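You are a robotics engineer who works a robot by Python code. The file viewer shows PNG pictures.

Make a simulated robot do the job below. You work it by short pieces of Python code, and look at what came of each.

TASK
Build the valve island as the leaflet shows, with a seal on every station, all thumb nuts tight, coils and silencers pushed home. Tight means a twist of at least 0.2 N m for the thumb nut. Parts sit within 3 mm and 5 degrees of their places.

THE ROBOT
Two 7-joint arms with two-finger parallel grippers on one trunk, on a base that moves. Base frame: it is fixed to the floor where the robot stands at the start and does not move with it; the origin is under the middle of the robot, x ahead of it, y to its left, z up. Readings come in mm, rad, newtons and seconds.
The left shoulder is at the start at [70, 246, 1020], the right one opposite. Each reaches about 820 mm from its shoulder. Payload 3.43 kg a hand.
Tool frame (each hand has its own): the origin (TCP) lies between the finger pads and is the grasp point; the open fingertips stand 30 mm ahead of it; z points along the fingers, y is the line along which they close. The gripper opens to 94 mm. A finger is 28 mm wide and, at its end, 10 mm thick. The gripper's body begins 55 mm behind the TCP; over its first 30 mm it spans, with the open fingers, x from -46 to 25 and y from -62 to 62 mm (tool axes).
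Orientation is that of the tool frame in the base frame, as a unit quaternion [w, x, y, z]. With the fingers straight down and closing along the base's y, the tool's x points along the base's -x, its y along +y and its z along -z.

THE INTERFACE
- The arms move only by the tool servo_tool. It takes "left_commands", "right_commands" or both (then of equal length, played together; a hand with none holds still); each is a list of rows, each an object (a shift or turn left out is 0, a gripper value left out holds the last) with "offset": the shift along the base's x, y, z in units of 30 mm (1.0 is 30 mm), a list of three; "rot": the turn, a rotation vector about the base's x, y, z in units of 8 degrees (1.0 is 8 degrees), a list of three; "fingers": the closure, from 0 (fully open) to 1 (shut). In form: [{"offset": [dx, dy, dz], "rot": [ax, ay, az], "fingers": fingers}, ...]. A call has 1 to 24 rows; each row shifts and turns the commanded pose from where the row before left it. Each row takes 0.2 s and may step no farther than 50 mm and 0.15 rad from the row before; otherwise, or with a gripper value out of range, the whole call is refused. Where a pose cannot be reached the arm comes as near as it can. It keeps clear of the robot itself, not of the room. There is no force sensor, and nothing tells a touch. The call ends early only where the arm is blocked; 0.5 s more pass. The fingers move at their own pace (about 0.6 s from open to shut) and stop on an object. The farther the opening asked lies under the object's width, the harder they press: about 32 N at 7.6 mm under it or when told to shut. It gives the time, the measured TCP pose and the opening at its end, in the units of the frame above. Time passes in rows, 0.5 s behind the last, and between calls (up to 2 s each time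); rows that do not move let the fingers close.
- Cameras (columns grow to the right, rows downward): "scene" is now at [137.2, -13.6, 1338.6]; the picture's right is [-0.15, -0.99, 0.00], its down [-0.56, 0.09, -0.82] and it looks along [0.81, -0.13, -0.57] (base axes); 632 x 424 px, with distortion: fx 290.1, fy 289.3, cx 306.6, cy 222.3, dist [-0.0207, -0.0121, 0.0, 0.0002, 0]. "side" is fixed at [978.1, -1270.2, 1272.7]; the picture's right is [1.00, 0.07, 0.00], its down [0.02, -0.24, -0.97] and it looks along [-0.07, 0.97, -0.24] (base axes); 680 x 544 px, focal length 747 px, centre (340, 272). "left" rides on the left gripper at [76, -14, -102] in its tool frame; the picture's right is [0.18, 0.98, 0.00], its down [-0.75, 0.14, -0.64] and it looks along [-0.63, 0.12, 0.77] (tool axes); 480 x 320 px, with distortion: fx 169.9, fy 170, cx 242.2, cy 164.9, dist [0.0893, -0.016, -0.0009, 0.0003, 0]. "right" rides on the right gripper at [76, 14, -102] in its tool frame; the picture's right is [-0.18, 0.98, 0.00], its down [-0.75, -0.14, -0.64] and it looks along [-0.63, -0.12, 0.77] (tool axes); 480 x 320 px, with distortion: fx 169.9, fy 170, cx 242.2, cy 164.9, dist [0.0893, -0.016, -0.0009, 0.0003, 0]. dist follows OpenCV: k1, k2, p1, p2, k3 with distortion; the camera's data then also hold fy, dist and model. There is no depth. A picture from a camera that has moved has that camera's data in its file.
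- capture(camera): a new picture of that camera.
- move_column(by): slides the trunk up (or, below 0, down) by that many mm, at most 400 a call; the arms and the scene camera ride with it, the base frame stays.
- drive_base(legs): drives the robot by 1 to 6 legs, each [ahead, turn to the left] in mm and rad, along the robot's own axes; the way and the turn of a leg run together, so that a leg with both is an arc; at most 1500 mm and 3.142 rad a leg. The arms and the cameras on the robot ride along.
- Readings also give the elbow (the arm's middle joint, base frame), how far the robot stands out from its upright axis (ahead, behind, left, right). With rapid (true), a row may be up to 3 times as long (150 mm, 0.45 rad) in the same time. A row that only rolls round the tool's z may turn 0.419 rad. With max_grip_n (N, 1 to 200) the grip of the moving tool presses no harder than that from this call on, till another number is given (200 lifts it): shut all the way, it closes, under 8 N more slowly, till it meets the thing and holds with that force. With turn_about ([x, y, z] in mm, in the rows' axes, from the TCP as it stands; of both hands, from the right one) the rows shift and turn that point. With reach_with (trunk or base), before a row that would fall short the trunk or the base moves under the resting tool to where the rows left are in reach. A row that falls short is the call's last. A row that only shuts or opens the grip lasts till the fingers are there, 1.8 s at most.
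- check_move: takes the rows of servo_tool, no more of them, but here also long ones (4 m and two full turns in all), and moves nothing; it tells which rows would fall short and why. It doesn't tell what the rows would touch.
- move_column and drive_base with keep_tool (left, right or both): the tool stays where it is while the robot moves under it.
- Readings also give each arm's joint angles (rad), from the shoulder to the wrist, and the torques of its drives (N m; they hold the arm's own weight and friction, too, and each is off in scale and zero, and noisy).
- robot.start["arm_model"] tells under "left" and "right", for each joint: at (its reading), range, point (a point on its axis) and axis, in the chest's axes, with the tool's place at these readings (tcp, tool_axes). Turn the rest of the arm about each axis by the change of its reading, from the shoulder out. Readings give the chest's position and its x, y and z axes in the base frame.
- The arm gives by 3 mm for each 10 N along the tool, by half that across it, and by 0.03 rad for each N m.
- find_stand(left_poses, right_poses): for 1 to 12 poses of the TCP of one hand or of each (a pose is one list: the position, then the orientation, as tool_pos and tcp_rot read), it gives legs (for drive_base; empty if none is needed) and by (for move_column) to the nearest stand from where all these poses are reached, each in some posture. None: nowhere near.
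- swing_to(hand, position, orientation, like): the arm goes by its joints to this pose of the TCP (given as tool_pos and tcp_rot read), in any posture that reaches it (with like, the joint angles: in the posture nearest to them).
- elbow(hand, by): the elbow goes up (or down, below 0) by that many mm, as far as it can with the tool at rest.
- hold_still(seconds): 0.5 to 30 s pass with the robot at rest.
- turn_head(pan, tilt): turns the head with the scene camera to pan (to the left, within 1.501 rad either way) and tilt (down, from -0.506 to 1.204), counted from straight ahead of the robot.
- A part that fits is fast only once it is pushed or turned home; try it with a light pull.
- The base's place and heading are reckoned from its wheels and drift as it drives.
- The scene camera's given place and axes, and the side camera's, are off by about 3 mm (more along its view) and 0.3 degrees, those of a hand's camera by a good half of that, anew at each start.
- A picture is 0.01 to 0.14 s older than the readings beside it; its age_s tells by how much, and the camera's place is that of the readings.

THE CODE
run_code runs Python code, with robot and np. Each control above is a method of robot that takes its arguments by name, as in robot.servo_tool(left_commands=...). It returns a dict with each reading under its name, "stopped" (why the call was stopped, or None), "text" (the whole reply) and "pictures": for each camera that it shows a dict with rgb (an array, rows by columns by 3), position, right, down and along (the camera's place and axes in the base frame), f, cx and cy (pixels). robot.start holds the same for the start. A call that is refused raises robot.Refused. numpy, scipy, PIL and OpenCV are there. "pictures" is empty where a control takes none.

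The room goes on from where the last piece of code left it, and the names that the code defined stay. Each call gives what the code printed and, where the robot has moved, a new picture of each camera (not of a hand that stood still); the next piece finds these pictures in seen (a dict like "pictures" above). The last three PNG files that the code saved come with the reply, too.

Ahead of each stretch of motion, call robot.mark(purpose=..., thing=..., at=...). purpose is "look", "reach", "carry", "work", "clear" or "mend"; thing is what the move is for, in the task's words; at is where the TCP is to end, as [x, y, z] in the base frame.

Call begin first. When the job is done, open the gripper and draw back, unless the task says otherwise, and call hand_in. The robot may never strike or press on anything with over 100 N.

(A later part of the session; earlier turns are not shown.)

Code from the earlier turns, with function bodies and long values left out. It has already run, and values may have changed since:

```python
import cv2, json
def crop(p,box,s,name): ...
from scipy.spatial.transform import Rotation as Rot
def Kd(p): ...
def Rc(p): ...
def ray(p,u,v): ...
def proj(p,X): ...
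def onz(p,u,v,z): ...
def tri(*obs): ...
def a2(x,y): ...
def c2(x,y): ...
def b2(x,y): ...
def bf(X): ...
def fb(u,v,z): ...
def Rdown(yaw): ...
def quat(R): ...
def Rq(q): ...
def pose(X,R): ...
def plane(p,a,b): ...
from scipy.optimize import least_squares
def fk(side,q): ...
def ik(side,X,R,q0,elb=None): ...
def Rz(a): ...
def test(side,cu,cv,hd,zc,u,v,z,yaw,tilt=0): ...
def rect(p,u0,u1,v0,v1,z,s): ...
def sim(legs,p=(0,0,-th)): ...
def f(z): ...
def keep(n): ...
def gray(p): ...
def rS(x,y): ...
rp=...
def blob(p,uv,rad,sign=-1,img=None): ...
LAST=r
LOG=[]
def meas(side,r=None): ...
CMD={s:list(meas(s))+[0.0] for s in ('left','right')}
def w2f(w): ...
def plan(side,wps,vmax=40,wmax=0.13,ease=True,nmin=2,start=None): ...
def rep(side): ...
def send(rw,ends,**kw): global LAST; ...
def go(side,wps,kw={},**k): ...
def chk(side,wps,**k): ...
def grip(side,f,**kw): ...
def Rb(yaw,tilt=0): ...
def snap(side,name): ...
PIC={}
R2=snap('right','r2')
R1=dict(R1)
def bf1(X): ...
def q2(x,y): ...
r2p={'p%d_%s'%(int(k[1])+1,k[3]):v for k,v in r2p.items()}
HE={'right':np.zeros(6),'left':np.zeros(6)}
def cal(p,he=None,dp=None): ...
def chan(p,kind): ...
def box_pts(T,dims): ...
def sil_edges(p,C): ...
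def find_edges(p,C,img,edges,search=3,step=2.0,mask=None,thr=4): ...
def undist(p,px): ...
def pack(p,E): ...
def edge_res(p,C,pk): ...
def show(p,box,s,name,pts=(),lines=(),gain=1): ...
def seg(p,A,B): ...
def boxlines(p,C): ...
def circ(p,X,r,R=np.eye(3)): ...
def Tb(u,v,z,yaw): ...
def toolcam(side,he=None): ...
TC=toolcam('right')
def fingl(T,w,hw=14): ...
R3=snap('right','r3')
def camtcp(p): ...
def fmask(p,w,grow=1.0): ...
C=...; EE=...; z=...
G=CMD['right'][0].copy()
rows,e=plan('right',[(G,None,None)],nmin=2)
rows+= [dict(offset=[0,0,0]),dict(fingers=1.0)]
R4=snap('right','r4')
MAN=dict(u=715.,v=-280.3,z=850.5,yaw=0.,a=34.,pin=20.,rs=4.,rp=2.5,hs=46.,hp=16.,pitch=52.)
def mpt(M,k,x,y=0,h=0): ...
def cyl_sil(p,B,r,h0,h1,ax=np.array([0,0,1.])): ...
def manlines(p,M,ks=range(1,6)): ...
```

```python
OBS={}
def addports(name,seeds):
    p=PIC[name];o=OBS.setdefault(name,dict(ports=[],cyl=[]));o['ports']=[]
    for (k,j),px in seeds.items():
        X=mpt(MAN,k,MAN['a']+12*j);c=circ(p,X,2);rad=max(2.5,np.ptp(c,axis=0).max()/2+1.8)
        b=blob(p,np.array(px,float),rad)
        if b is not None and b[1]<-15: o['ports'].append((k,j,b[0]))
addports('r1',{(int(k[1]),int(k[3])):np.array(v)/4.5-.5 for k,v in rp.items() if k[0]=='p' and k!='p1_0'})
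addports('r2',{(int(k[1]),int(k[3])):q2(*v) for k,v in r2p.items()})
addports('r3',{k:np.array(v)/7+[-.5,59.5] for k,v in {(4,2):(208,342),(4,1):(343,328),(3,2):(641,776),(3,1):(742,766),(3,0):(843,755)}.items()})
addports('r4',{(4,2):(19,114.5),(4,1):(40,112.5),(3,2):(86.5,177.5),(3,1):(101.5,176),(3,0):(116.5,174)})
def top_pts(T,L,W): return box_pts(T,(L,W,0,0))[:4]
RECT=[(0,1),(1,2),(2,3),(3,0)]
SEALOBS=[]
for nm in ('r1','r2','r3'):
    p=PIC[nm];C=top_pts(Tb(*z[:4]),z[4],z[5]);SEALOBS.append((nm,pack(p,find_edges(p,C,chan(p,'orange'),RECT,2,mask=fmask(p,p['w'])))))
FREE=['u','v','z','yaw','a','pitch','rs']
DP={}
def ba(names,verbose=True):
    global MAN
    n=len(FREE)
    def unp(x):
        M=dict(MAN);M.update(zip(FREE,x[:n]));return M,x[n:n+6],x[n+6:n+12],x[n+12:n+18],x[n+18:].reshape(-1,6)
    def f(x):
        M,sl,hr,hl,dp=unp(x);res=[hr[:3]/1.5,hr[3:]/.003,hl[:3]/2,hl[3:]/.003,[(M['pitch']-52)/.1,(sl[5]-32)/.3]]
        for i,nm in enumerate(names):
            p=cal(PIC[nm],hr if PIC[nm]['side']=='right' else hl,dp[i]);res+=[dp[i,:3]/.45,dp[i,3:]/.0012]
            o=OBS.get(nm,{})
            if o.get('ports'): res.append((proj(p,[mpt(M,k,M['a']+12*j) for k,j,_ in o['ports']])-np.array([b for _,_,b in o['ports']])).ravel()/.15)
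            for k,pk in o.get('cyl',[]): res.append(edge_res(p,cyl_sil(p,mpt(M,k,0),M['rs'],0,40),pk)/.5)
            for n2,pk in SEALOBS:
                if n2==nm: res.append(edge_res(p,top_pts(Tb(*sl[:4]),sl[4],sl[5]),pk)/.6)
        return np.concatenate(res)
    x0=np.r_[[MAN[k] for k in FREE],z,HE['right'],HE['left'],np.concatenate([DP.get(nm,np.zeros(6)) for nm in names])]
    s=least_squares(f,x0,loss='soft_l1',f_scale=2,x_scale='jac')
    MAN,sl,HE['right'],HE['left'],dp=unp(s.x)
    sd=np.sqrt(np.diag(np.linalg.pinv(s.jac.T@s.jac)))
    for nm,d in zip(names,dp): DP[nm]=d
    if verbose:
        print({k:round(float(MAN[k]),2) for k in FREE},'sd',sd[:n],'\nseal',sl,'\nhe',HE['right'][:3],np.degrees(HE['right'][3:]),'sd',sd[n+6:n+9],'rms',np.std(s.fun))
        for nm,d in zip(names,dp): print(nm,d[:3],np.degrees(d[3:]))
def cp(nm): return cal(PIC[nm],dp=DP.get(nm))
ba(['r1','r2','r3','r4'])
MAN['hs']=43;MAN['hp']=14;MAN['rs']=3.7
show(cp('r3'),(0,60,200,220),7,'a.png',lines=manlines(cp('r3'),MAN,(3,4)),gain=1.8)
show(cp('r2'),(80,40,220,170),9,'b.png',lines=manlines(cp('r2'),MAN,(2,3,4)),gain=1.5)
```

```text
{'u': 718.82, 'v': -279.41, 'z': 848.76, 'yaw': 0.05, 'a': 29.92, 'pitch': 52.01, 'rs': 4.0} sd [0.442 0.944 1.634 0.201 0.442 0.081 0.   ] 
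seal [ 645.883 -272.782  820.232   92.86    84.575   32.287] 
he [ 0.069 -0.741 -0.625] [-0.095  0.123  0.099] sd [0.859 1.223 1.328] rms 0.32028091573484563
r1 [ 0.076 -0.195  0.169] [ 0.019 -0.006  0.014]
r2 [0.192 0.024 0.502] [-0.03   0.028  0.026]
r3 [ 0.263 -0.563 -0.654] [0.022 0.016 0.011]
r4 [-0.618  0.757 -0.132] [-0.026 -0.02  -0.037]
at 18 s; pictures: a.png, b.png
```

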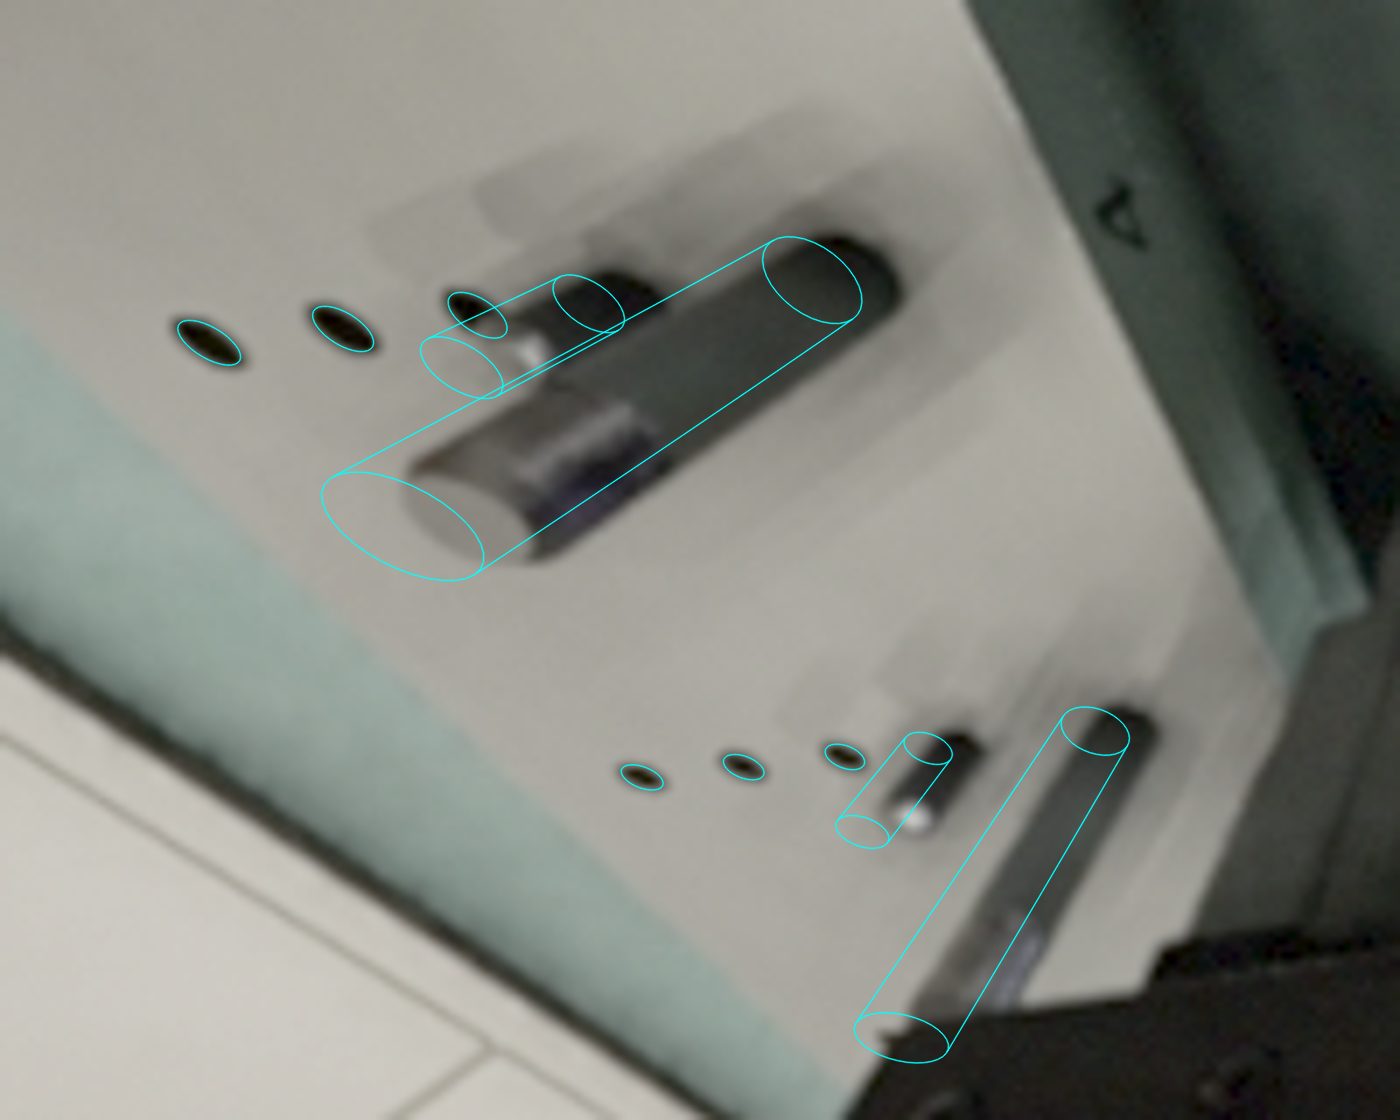

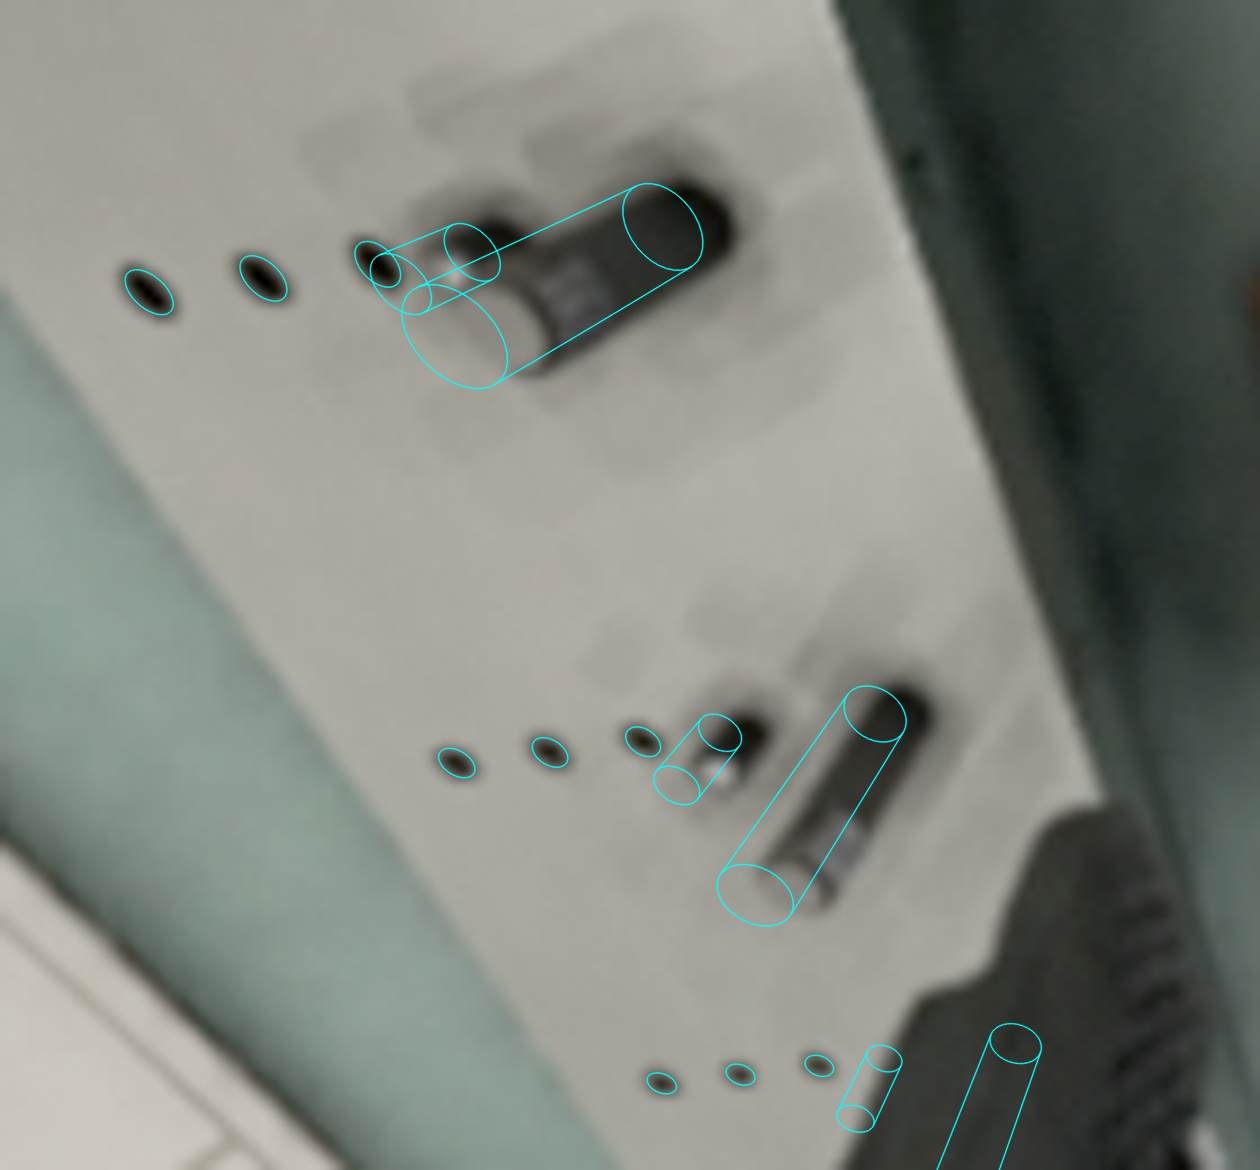

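```python
MAN['u']+=MAN['a']-33.5;MAN['a']=33.5;MAN['rs']=3.9
def addcyl(nm,ks,h0=2,h1=26,sr=2,mask=None):
    p=cp(nm);o=OBS.setdefault(nm,dict(ports=[],cyl=[]));o['cyl']=[];pts=[]
    for k in ks:
        C=cyl_sil(p,mpt(MAN,k,0),MAN['rs'],h0,h1)
        E=find_edges(p,C,chan(p,'dark'),[(0,1),(2,3)],sr,step=1.5,mask=mask,thr=8)
        if len(E)>3: o['cyl'].append((k,pack(p,E)));pts+=[e[2] for e in E]
    return pts
for it in range(2):
    pp={nm:addcyl(nm,ks,h1=h1) for nm,ks,h1 in (('r2',(3,4),26),('r3',(3,4),24),('r4',(3,4),20))}
    ba(['r1','r2','r3','r4'],it==1)
MAN['hs']=42;MAN['hp']=14
show(cp('r3'),(0,60,200,220),7,'a.png',pp['r3'],lines=manlines(cp('r3'),MAN,(3,4)),gain=1.8)
show(cp('r2'),(80,40,220,170),9,'b.png',pp['r2'],lines=manlines(cp('r2'),MAN,(2,3,4)),gain=1.5)
```

```text
{'u': 714.88, 'v': -279.41, 'z': 848.74, 'yaw': 0.07, 'a': 33.79, 'pitch': 52.0, 'rs': 3.89} sd [0.865 0.936 1.625 0.193 0.14  0.08  0.029] 
seal [ 645.814 -272.752  820.166   92.864   84.588   32.296] 
he [ 0.125 -0.67  -0.567] [-0.074  0.122  0.099] sd [0.824 1.208 1.317] rms 0.297550281949114
r1 [ 0.072 -0.182  0.167] [ 0.018 -0.003  0.007]
r2 [0.209 0.041 0.499] [-0.026  0.027  0.027]
r3 [ 0.266 -0.607 -0.701] [0.017 0.022 0.008]
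r4 [-0.636  0.763 -0.099] [-0.021 -0.028 -0.027]
at 18 s; pictures: a.png, b.png
```

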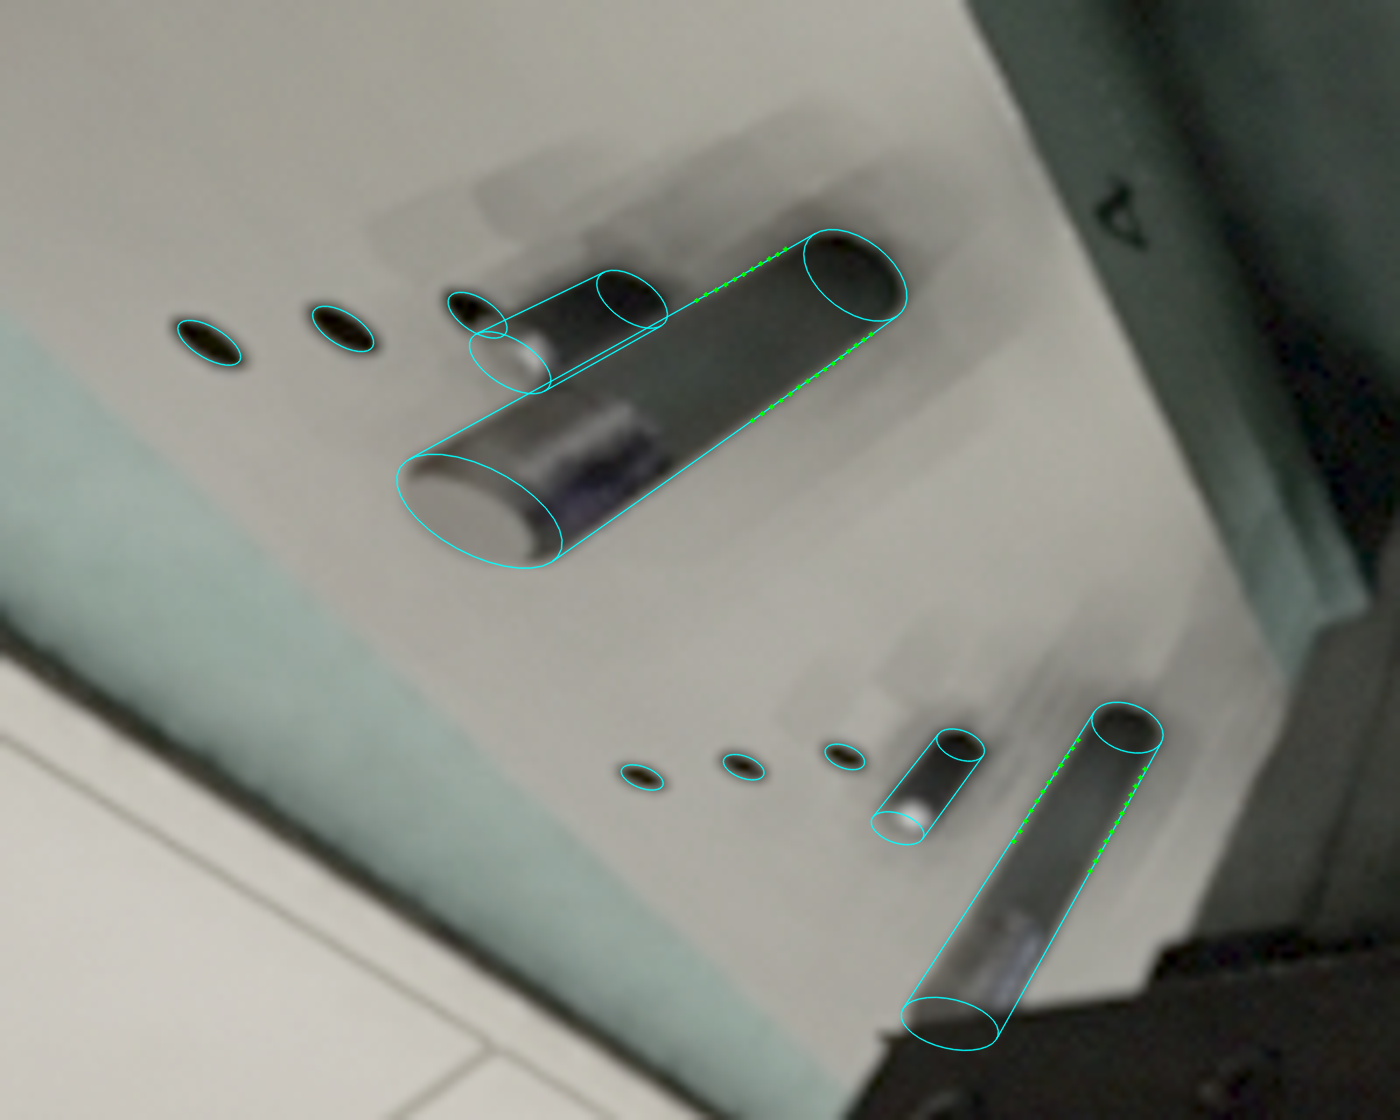

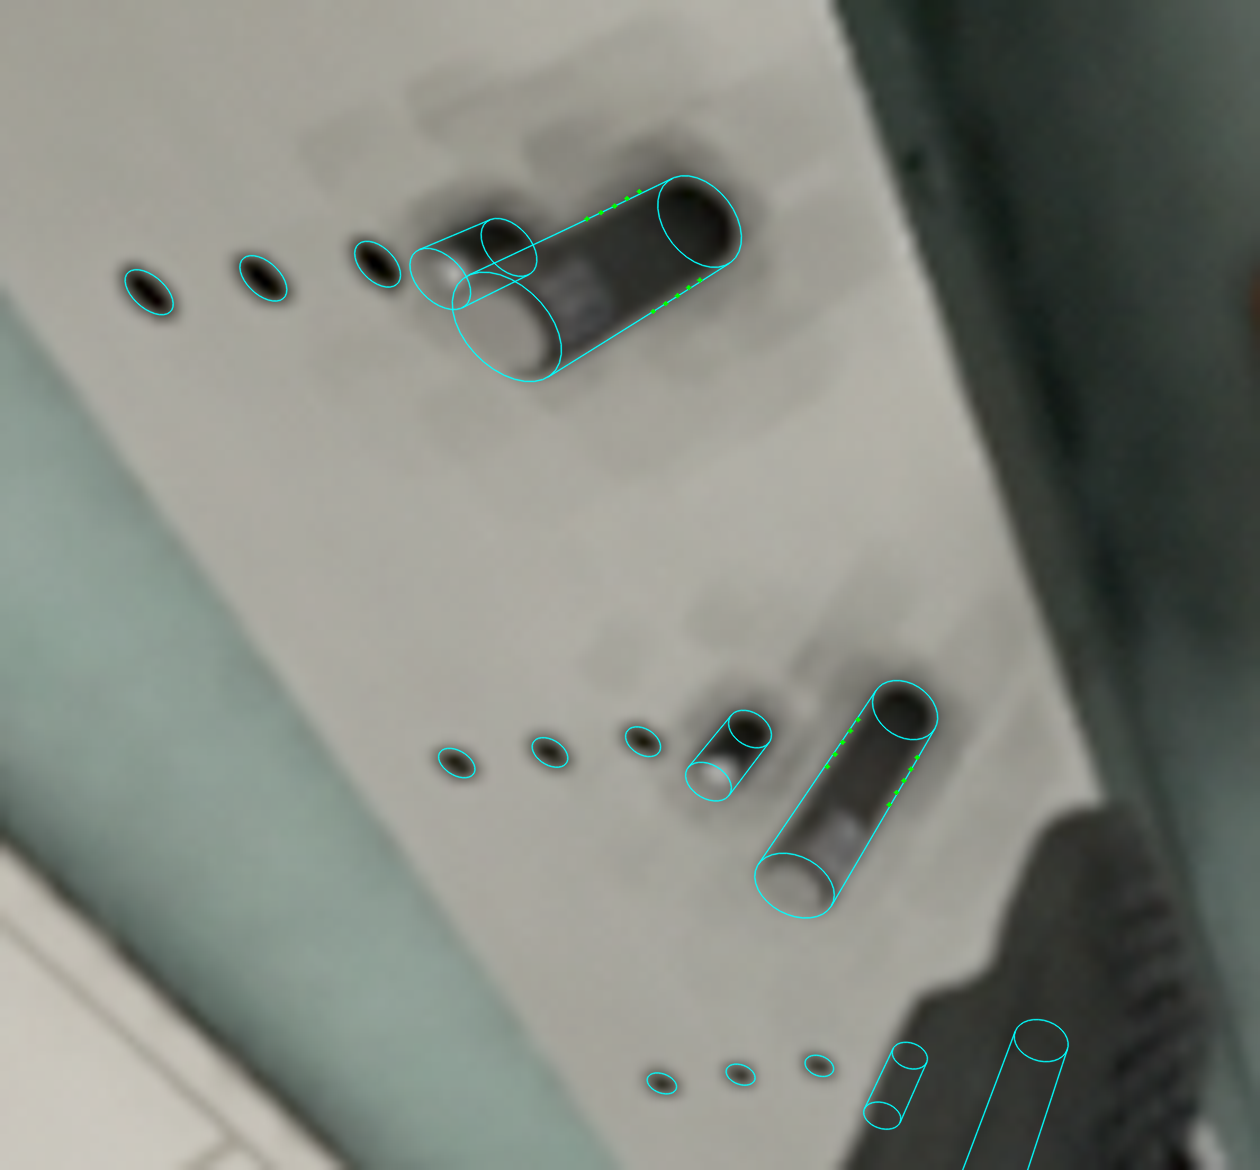

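```python
for l in LOG: print(l['right_tool_pos'],l['right_joint torques'])
def tview(p):
    T=cal(toolcam(p['side']));T['rgb']=p['rgb'];T['w']=p['w'];return T
def fit_seal_tool(p,x0=(-10,0,28.5,0,0),tilt0=0,verbose=True,zfix=None):
    """seal centre in tool frame; x: pos(3), yaw, pitch"""
    T=tview(p);base=Rot.from_euler('y',np.radians(-tilt0)).as_matrix()@np.diag([-1.,1,-1])
    def TT(x): return np.array(x[:3]),base@Rot.from_euler('zy',np.radians(x[3:5])).as_matrix()
    x=np.array(x0,float);m=fmask(p,p['w'],0)
    for sr in (3,1.5):
        C=top_pts(TT(x),84,32);E=find_edges(T,C,chan(p,'orange'),RECT,sr,mask=m);pk=pack(T,E)
        X,R=TT(x);hs=[]
        for xx,rr in ((-26,4.5),(-6,3)):
            c=X+R@np.array([xx,0,0]);b=blob(T,proj(T,c)[0],rr*1.2+2,img=chan(p,'orange'));hs.append(b[0])
        def f(x):
            X,R=TT(x)
            return np.r_[edge_res(T,top_pts((X,R),84,32),pk),2*(proj(T,[X+R@np.array([xx,0,0]) for xx in (-26,-6)])-np.array(hs)).ravel(),x[4]*.3]
        s=least_squares(f,x,loss='soft_l1',f_scale=.3);x=s.x
    if verbose: print('seal in tool',x,'rms',np.std(s.fun).round(2),'holes res',s.fun[-5:-1]/2)
    X,R=TT(x)
    show(T,(180,70,300,200),8,'a.png',[e[2] for e in E]+hs,[seg(T,C[i],C[j]) for i,j in RECT]+[circ(T,X+R@np.array([xx,0,0]),rr,R) for xx,rr in ((-26,4.5),(-6,3))],1.6)
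    return X,R
fit_seal_tool(R4)
```

```text
[701.1, 5.0, 930.7] [11.33, 1.34, 6.32, -2.39, 0.08, -0.06, 0.05]
[704.8, 0.3, 856.7] [10.96, 1.25, 5.85, -0.96, -0.06, -0.02, 0.02]
[705.4, -0.2, 851.2] [10.93, 1.39, 6.17, -0.76, -0.05, -0.06, 0.0]
seal in tool [-10.314  -0.186  29.052   0.2     0.012] rms 0.11 holes res [-0.089 -0.05   0.059  0.175]
at 18 s; pictures: a.png
```

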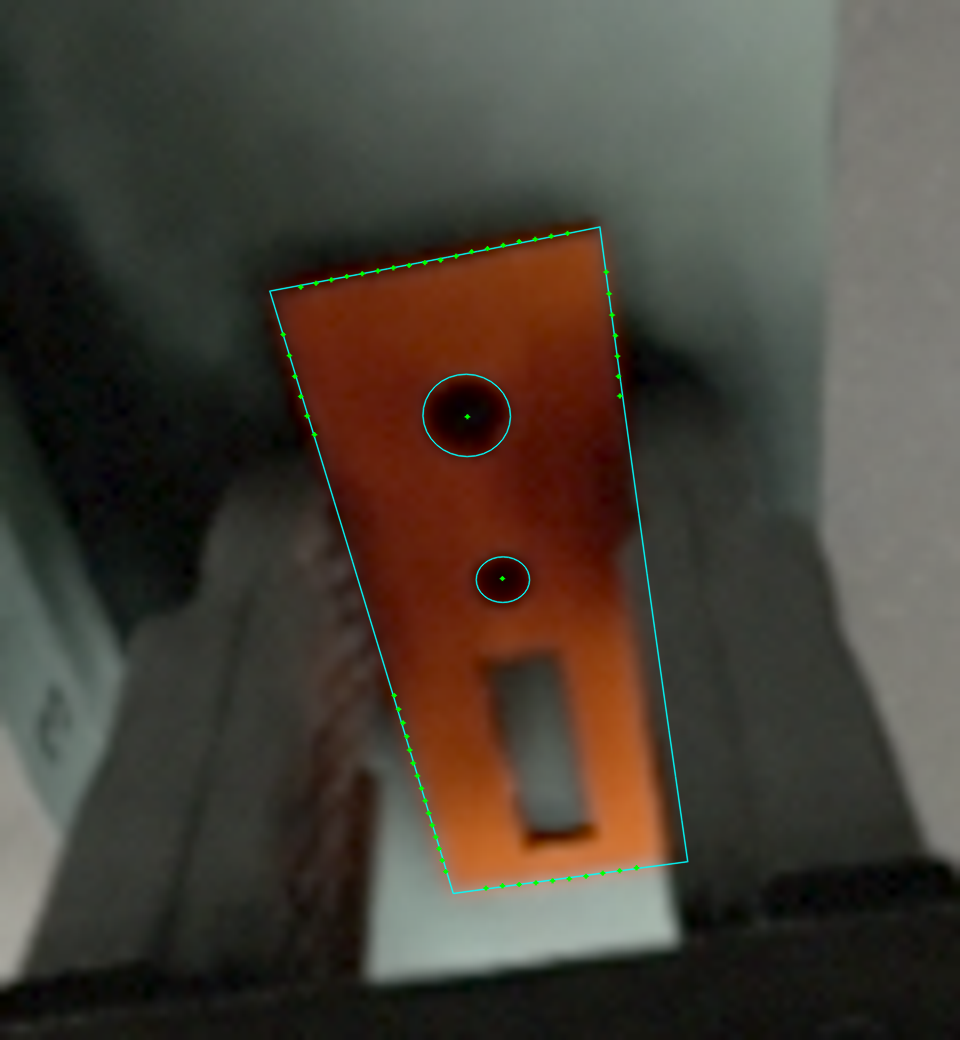

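```python
robot.mark(purpose='mend',thing='seal',at=(CMD['right'][0]-[0,0,2.2]).tolist())
rows=[dict(fingers=w2f(37)),dict(offset=[0,0,-2.2/30]),dict(offset=[0,0,0]),dict(fingers=1.0)]
send({'right':rows},{'right':[CMD['right'][0]-[0,0,2.2],CMD['right'][1],1.0]})
print(LAST['right_joint torques'])
c=robot.capture(camera='right');print(c.keys())
def snap(side,name,cap=True):
    p=dict(robot.capture(camera=side)['pictures'][side] if cap else seen[side]);p['tcp']=meas(side);p['cmd']=[np.array(CMD[side][0]),np.array(CMD[side][1])];p['side']=side;p['w']=LAST[side+'_grip_width'];PIC[name]=p;return p
R5=snap('right','r5');fit_seal_tool(R5,(-10,0,27.5,0,0));print(bf1(camtcp(R4)[0]),bf1(camtcp(R5)[0]))
```

```text
right t 19.6 uvz [ 646.9 -284.4  849.1] err [-0.3 -0.4  1.8] rot err [ 0.1  -0.06  0.11] w 31.9 q [ 2.03  0.29  0.93  2.17 -1.15 -1.09  0.97] elb [ 803. -506. 1237.] stop None
[11.17, 0.81, 5.59, -0.87, 0.01, -0.09, 0.03]
dict_keys(['stopped', 'text', 'taken', 'pictures'])
seal in tool [-10.127  -0.214  28.736   0.107  -0.066] rms 0.14 holes res [-0.212 -0.216  0.161  0.204]
[ 646.2 -283.8  849.9] [ 647.8 -283.9  852. ]
at 20 s; pictures: scene, side, a.png
```

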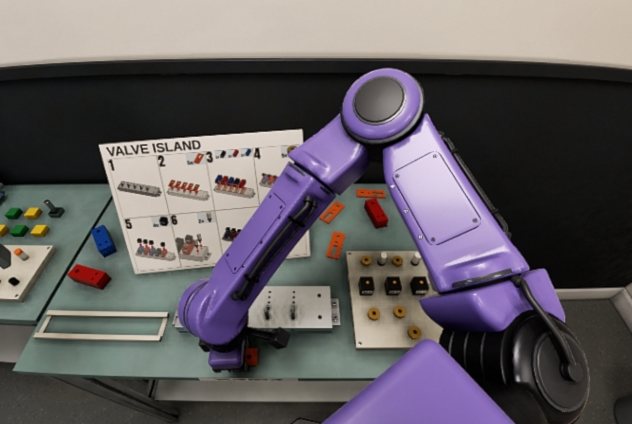

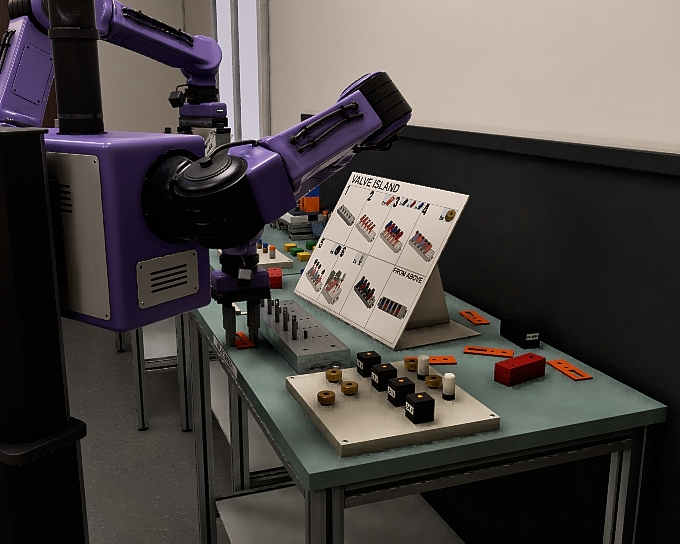

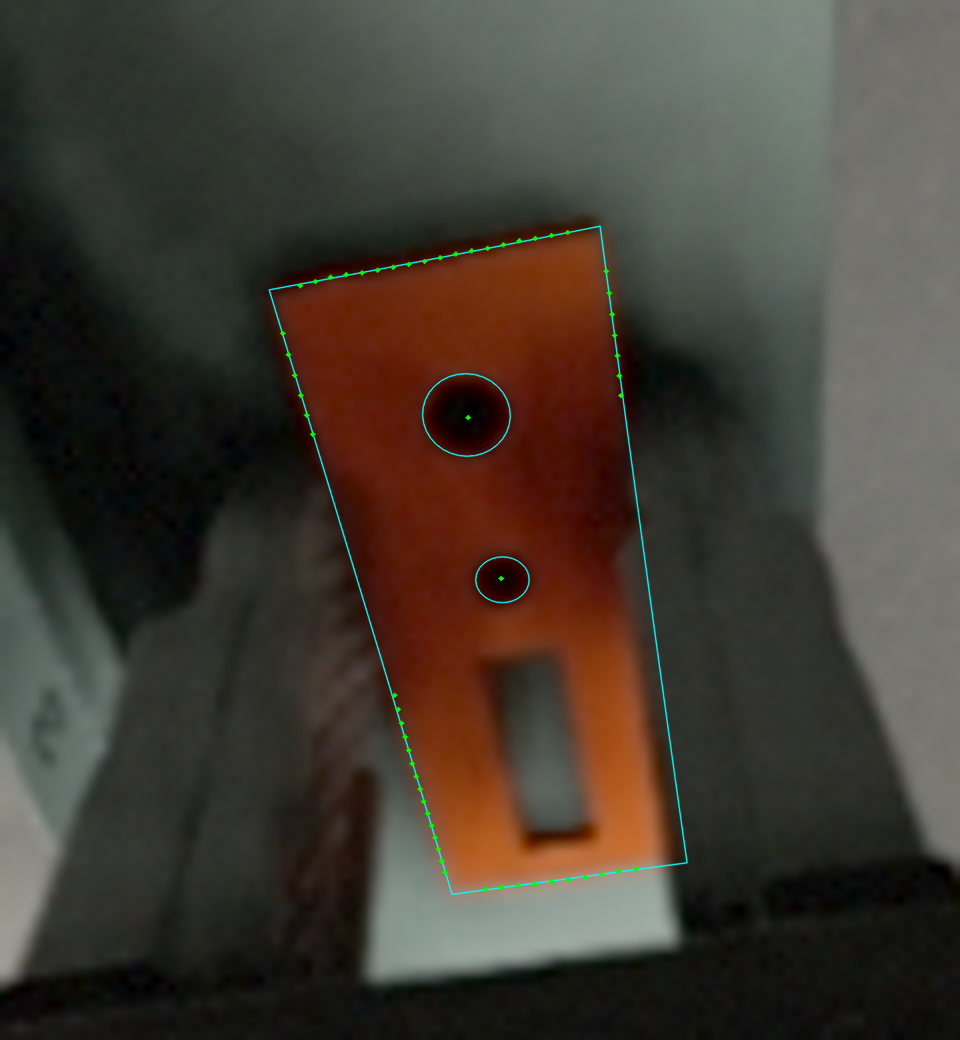

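```python
ZT=820.5
X0=CMD['right'][0].copy()
T1=fb(731.2,-280.1,927)
robot.mark(purpose='carry',thing='seal',at=fb(731.2,-280.1,881).tolist())
wp=[(X0+[0,0,55],None,None),(fb(690,-282,942),Rb(42),None),(T1+[0,0,10],Rb(0.0),None),(T1,None,None)]
go('right',wp,vmax=30)
p=snap('right','r6');Xs,Rs=fit_seal_tool(p,(-10,0,28.8,0,0))
q=cp('r6');show(q,(60,0,420,220),4,'b.png',lines=manlines(q,MAN),gain=1.4)
```

```text
right t 23.6 uvz [ 730.4 -279.6  928.1] err [-0.8  0.5  1.1] rot err [-0.18 -0.27 -0.06] w 31.9 q [ 2.43  0.28  0.71  2.08 -0.65 -0.99  2.02] elb [ 755. -543. 1327.] stop None
seal in tool [-10.256  -0.135  29.648   0.477  -1.035] rms 0.37 holes res [-0.248 -0.89   0.318 -0.8  ]
at 24 s; pictures: scene, right, side, a.png, b.png
```

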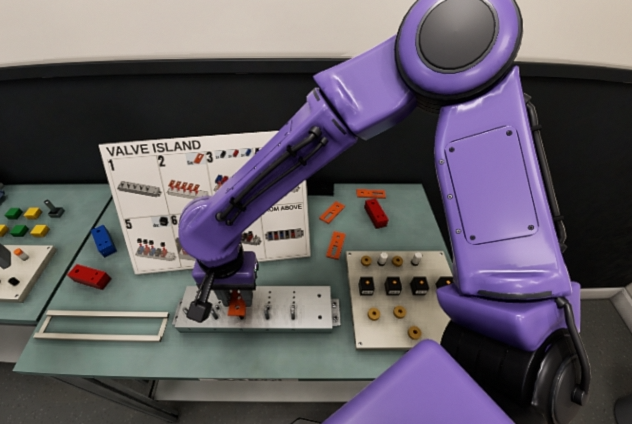

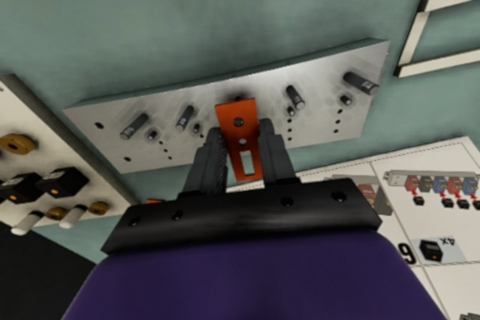

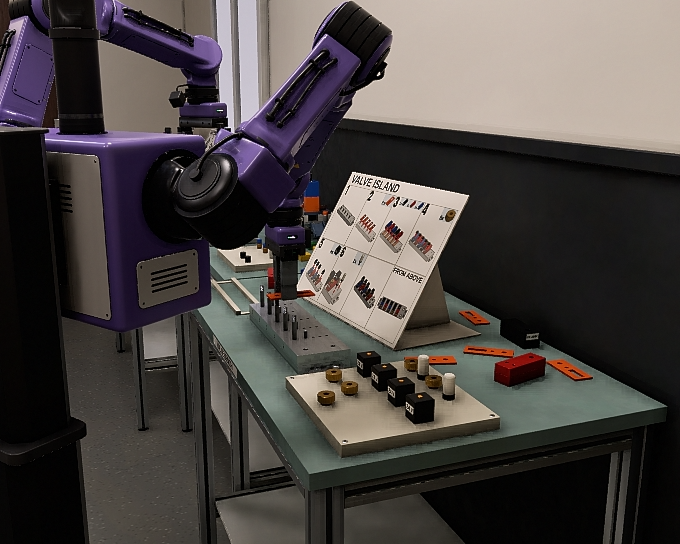

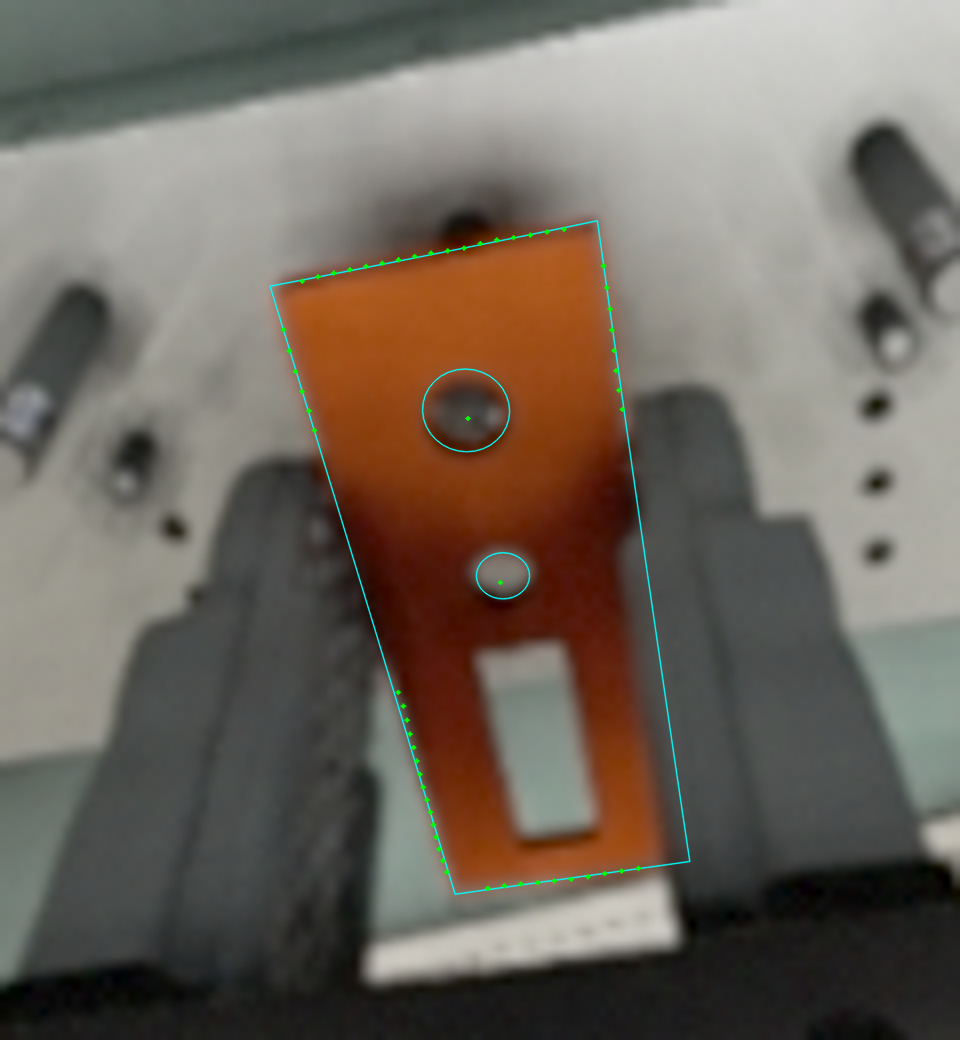

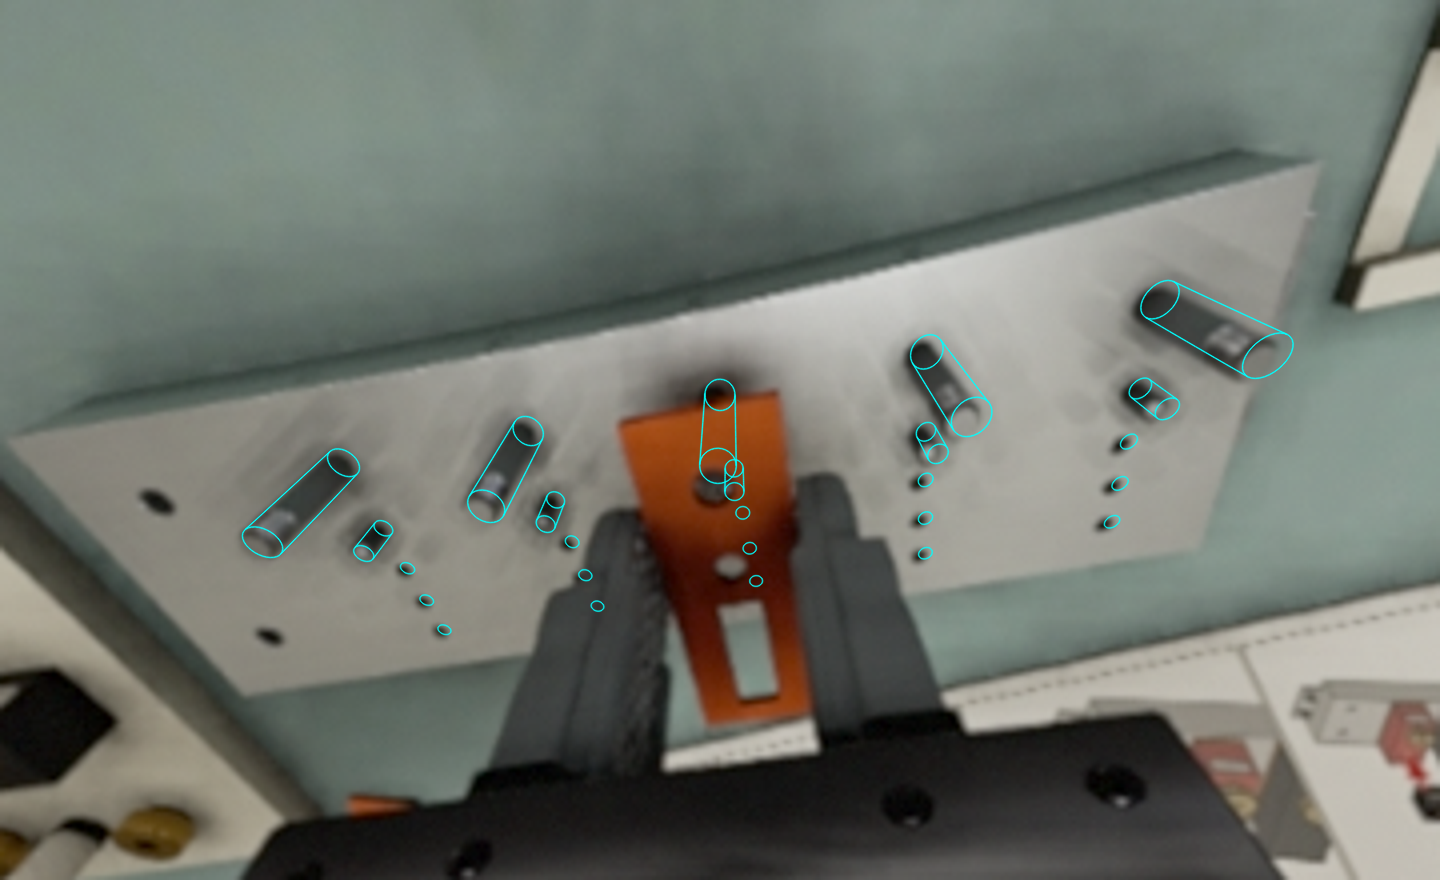

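```python
def autoports(nm,kj):
    q=cp(nm);addports(nm,{(k,j):proj(q,mpt(MAN,k,MAN['a']+12*j))[0] for k,j in kj})
autoports('r6',[(k,j) for k in (1,2,5) for j in range(3)]+[(4,0)])
NAMES=['r1','r2','r3','r4','r6']
ba(NAMES,False)
pp=addcyl('r6',(1,2,4,5),h0=0,h1=36);ba(NAMES)
def truetcp(nm):
    q=cp(nm);T=cal(toolcam(q['side']));Rt=Rc(q).T@Rc(T);return q['position']-Rt@T['position'],Rt
def toM(X): return Tb(0,0,0,MAN['yaw'])[1].T@(X-mpt(MAN,3,0))
def sealrel(nm,Ts,k):
    X,R=truetcp(nm);Xs,Rs=Ts
    h=toM(X+R@(Xs+Rs@[-26,0,0]))-toM(mpt(MAN,k,0));pn=toM(X+R@(Xs+Rs@[-6,0,0]))-toM(mpt(MAN,k,20))
    d=Tb(0,0,0,MAN['yaw'])[1].T@R@Rs;print('hole',h,'pin',pn,'yaw',np.degrees(np.arctan2(d[1,0],d[0,0])).round(2),'tilt',np.degrees(d[2,:2]).round(2));return h,pn
TS=fit_seal_tool(R5,(-10,0,28.8,0,0))
sealrel('r6',TS,3)
q=cp('r6');show(q,(60,0,420,220),4,'b.png',pp,lines=manlines(q,MAN),gain=1.4)
show(q,(215,90,265,150),16,'a.png',lines=manlines(q,MAN,[3]),gain=1.4)
print([toM(onz(q,*blob(q,np.array(a)/4+[59.5,-.5],6)[0],MAN['z'])) for a in ((157,501),(269,636))])
print([toM(onz(q,*(np.array(a)/4+[59.5,-.5]),MAN['z'])) for a in ((8,440),(243,695),(1198,547),(1322,162))])
for nm in NAMES[1:]: print(nm,bf1(truetcp(nm)[0]-PIC[nm]['cmd'][0]))
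```

```text
{'u': 714.33, 'v': -280.6, 'z': 848.83, 'yaw': 0.05, 'a': 33.77, 'pitch': 51.96, 'rs': 3.9} sd [0.433 0.422 1.771 0.176 0.097 0.074 0.025] 
seal [ 645.368 -273.864  820.111   92.827   84.544   32.288] 
he [ 0.583 -1.513 -1.256] [-0.067  0.043  0.097] sd [0.437 1.166 1.351] rms 0.34020912303379347
r1 [-0.219 -0.137  0.262] [ 0.004 -0.053 -0.015]
r2 [ 0.286 -0.032  0.583] [-0.022  0.041  0.029]
r3 [ 0.292 -0.682 -0.658] [0.014 0.036 0.005]
r4 [-0.621  0.685 -0.05 ] [-0.024 -0.015 -0.032]
r6 [ 0.232  0.045 -0.276] [ 0.018 -0.003  0.028]
seal in tool [-9.096  0.221 28.781  0.054 -0.061] rms 0.14 holes res [-0.21  -0.219  0.16   0.202]
hole [ 0.255  0.849 50.01 ] pin [ 0.254  0.802 50.096] yaw -0.13 tilt [ 0.25 -0.08]
[array([   1.772, -157.513,    0.   ]), array([  49.837, -157.59 ,    0.   ])]
[array([ -19.514, -180.56 ,    0.   ]), array([  71.442, -181.922,    0.   ]), array([ 70.957, 131.035,   0.   ]), array([-19.959, 131.296,   0.   ])]
r2 [-0.5  1.4 -0.8]
r3 [-0.5  0.9  1.3]
r4 [-0.3  0.6  0.9]
r6 [0.2 0.2 0.7]
at 24 s; pictures: b.png, a.png
```

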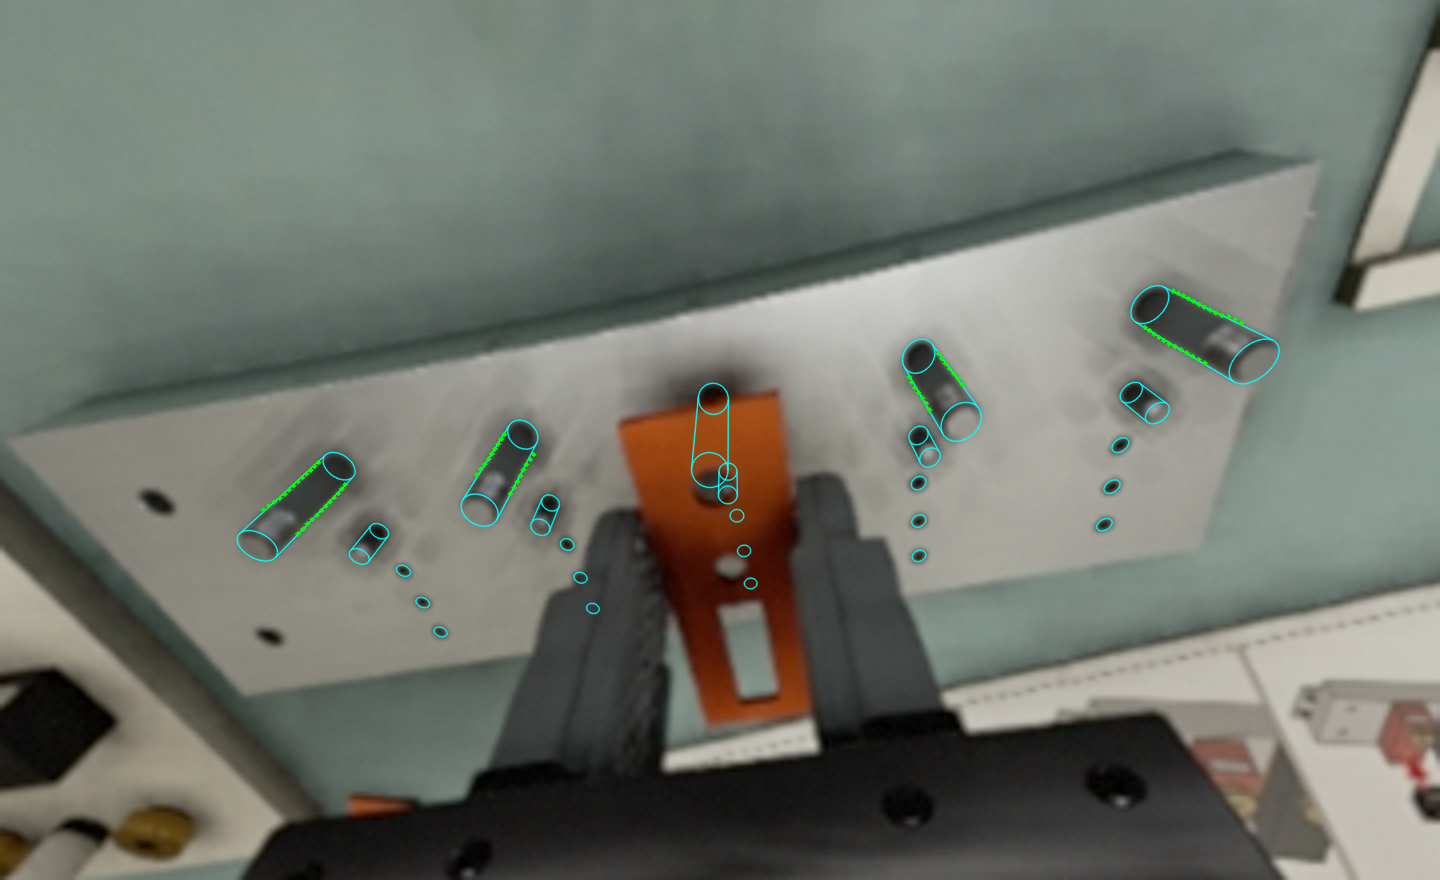

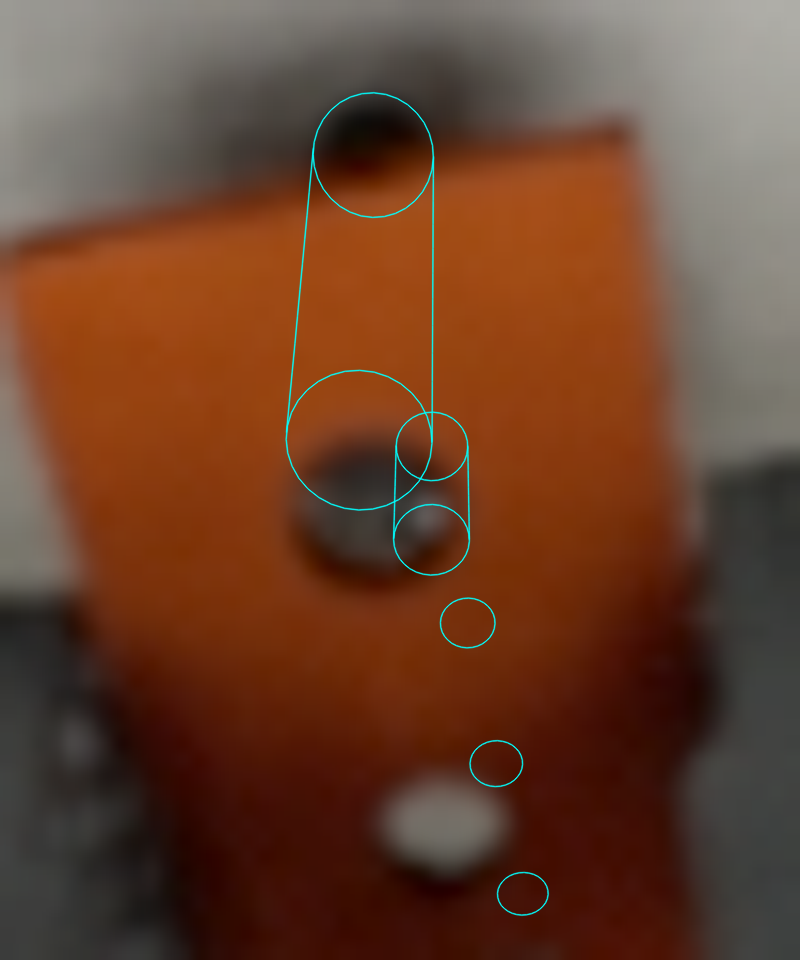

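```python
X0=CMD['right'][0]+fb(-.26,-.85,0)
go('right',[(X0-[0,0,3],None,None),(X0-[0,0,18],None,None)],vmax=4)
print(LAST['right_joint torques'])
def locate(nm,ports,cyl,h1=36,h0=0,verbose=True):
    p=PIC[nm];DP[nm]=np.zeros(6)
    # start from the commanded pose, which is less noisy
    for it in range(3):
        if ports: autoports(nm,ports)
        else: OBS[nm]=dict(ports=[],cyl=[])
        pts=addcyl(nm,cyl,h0=h0,h1=h1,sr=3 if it==0 else 1.5,mask=fmask(p,p['w']));o=OBS[nm]
        def f(d):
            q=cal(p,dp=d);res=[d[:3]/.8,d[3:]/.0012]
            if o['ports']: res.append((proj(q,[mpt(MAN,k,MAN['a']+12*j) for k,j,_ in o['ports']])-np.array([b for _,_,b in o['ports']])).ravel()/.15)
            for k,pk in o['cyl']: res.append(edge_res(q,cyl_sil(q,mpt(MAN,k,0),MAN['rs'],0,40),pk)/.5)
            return np.concatenate(res)
        s=least_squares(f,DP[nm],loss='soft_l1',f_scale=1.5,x_scale='jac');DP[nm]=s.x
    if verbose: print(nm,'dp',s.x[:3],np.degrees(s.x[3:]),'rms',np.std(s.fun).round(2),'true-cmd',bf1(truetcp(nm)[0]-p['cmd'][0]))
    return pts+[b for _,_,b in o['ports']]
p=snap('right','r7');pp=locate('r7',[(k,j) for k in (1,2,5) for j in range(3)],(1,2,4,5));sealrel('r7',TS,3)
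q=cp('r7');show(q,(60,0,420,220),4,'b.png',pp,lines=manlines(q,MAN),gain=1.4)
T2=fit_seal_tool(p,(-9,0,28.8,0,0))
```

```text
right t 25.3 uvz [ 730.5 -280.8  910.6] err [-0.5  0.1  1.6] rot err [-0.2  -0.16 -0.06] w 31.9 q [ 2.4   0.26  0.69  2.08 -0.69 -0.93  2.02] elb [ 755. -528. 1323.] stop None
[11.19, 1.39, 4.28, -3.95, -0.12, -0.02, 0.03]
r7 dp [-0.397 -0.537  0.766] [ 0.046 -0.012  0.051] rms 0.37 true-cmd [0.3 0.2 1.3]
hole [ 0.022 -0.007 32.683] pin [ 0.022 -0.026 32.719] yaw -0.05 tilt [ 0.1  -0.06]
seal in tool [-8.96   0.372 29.299  0.492 -0.711] rms 0.94 holes res [-0.025 -3.58  -0.021 -0.634]
at 25 s; pictures: scene, right, side, b.png, a.png
```

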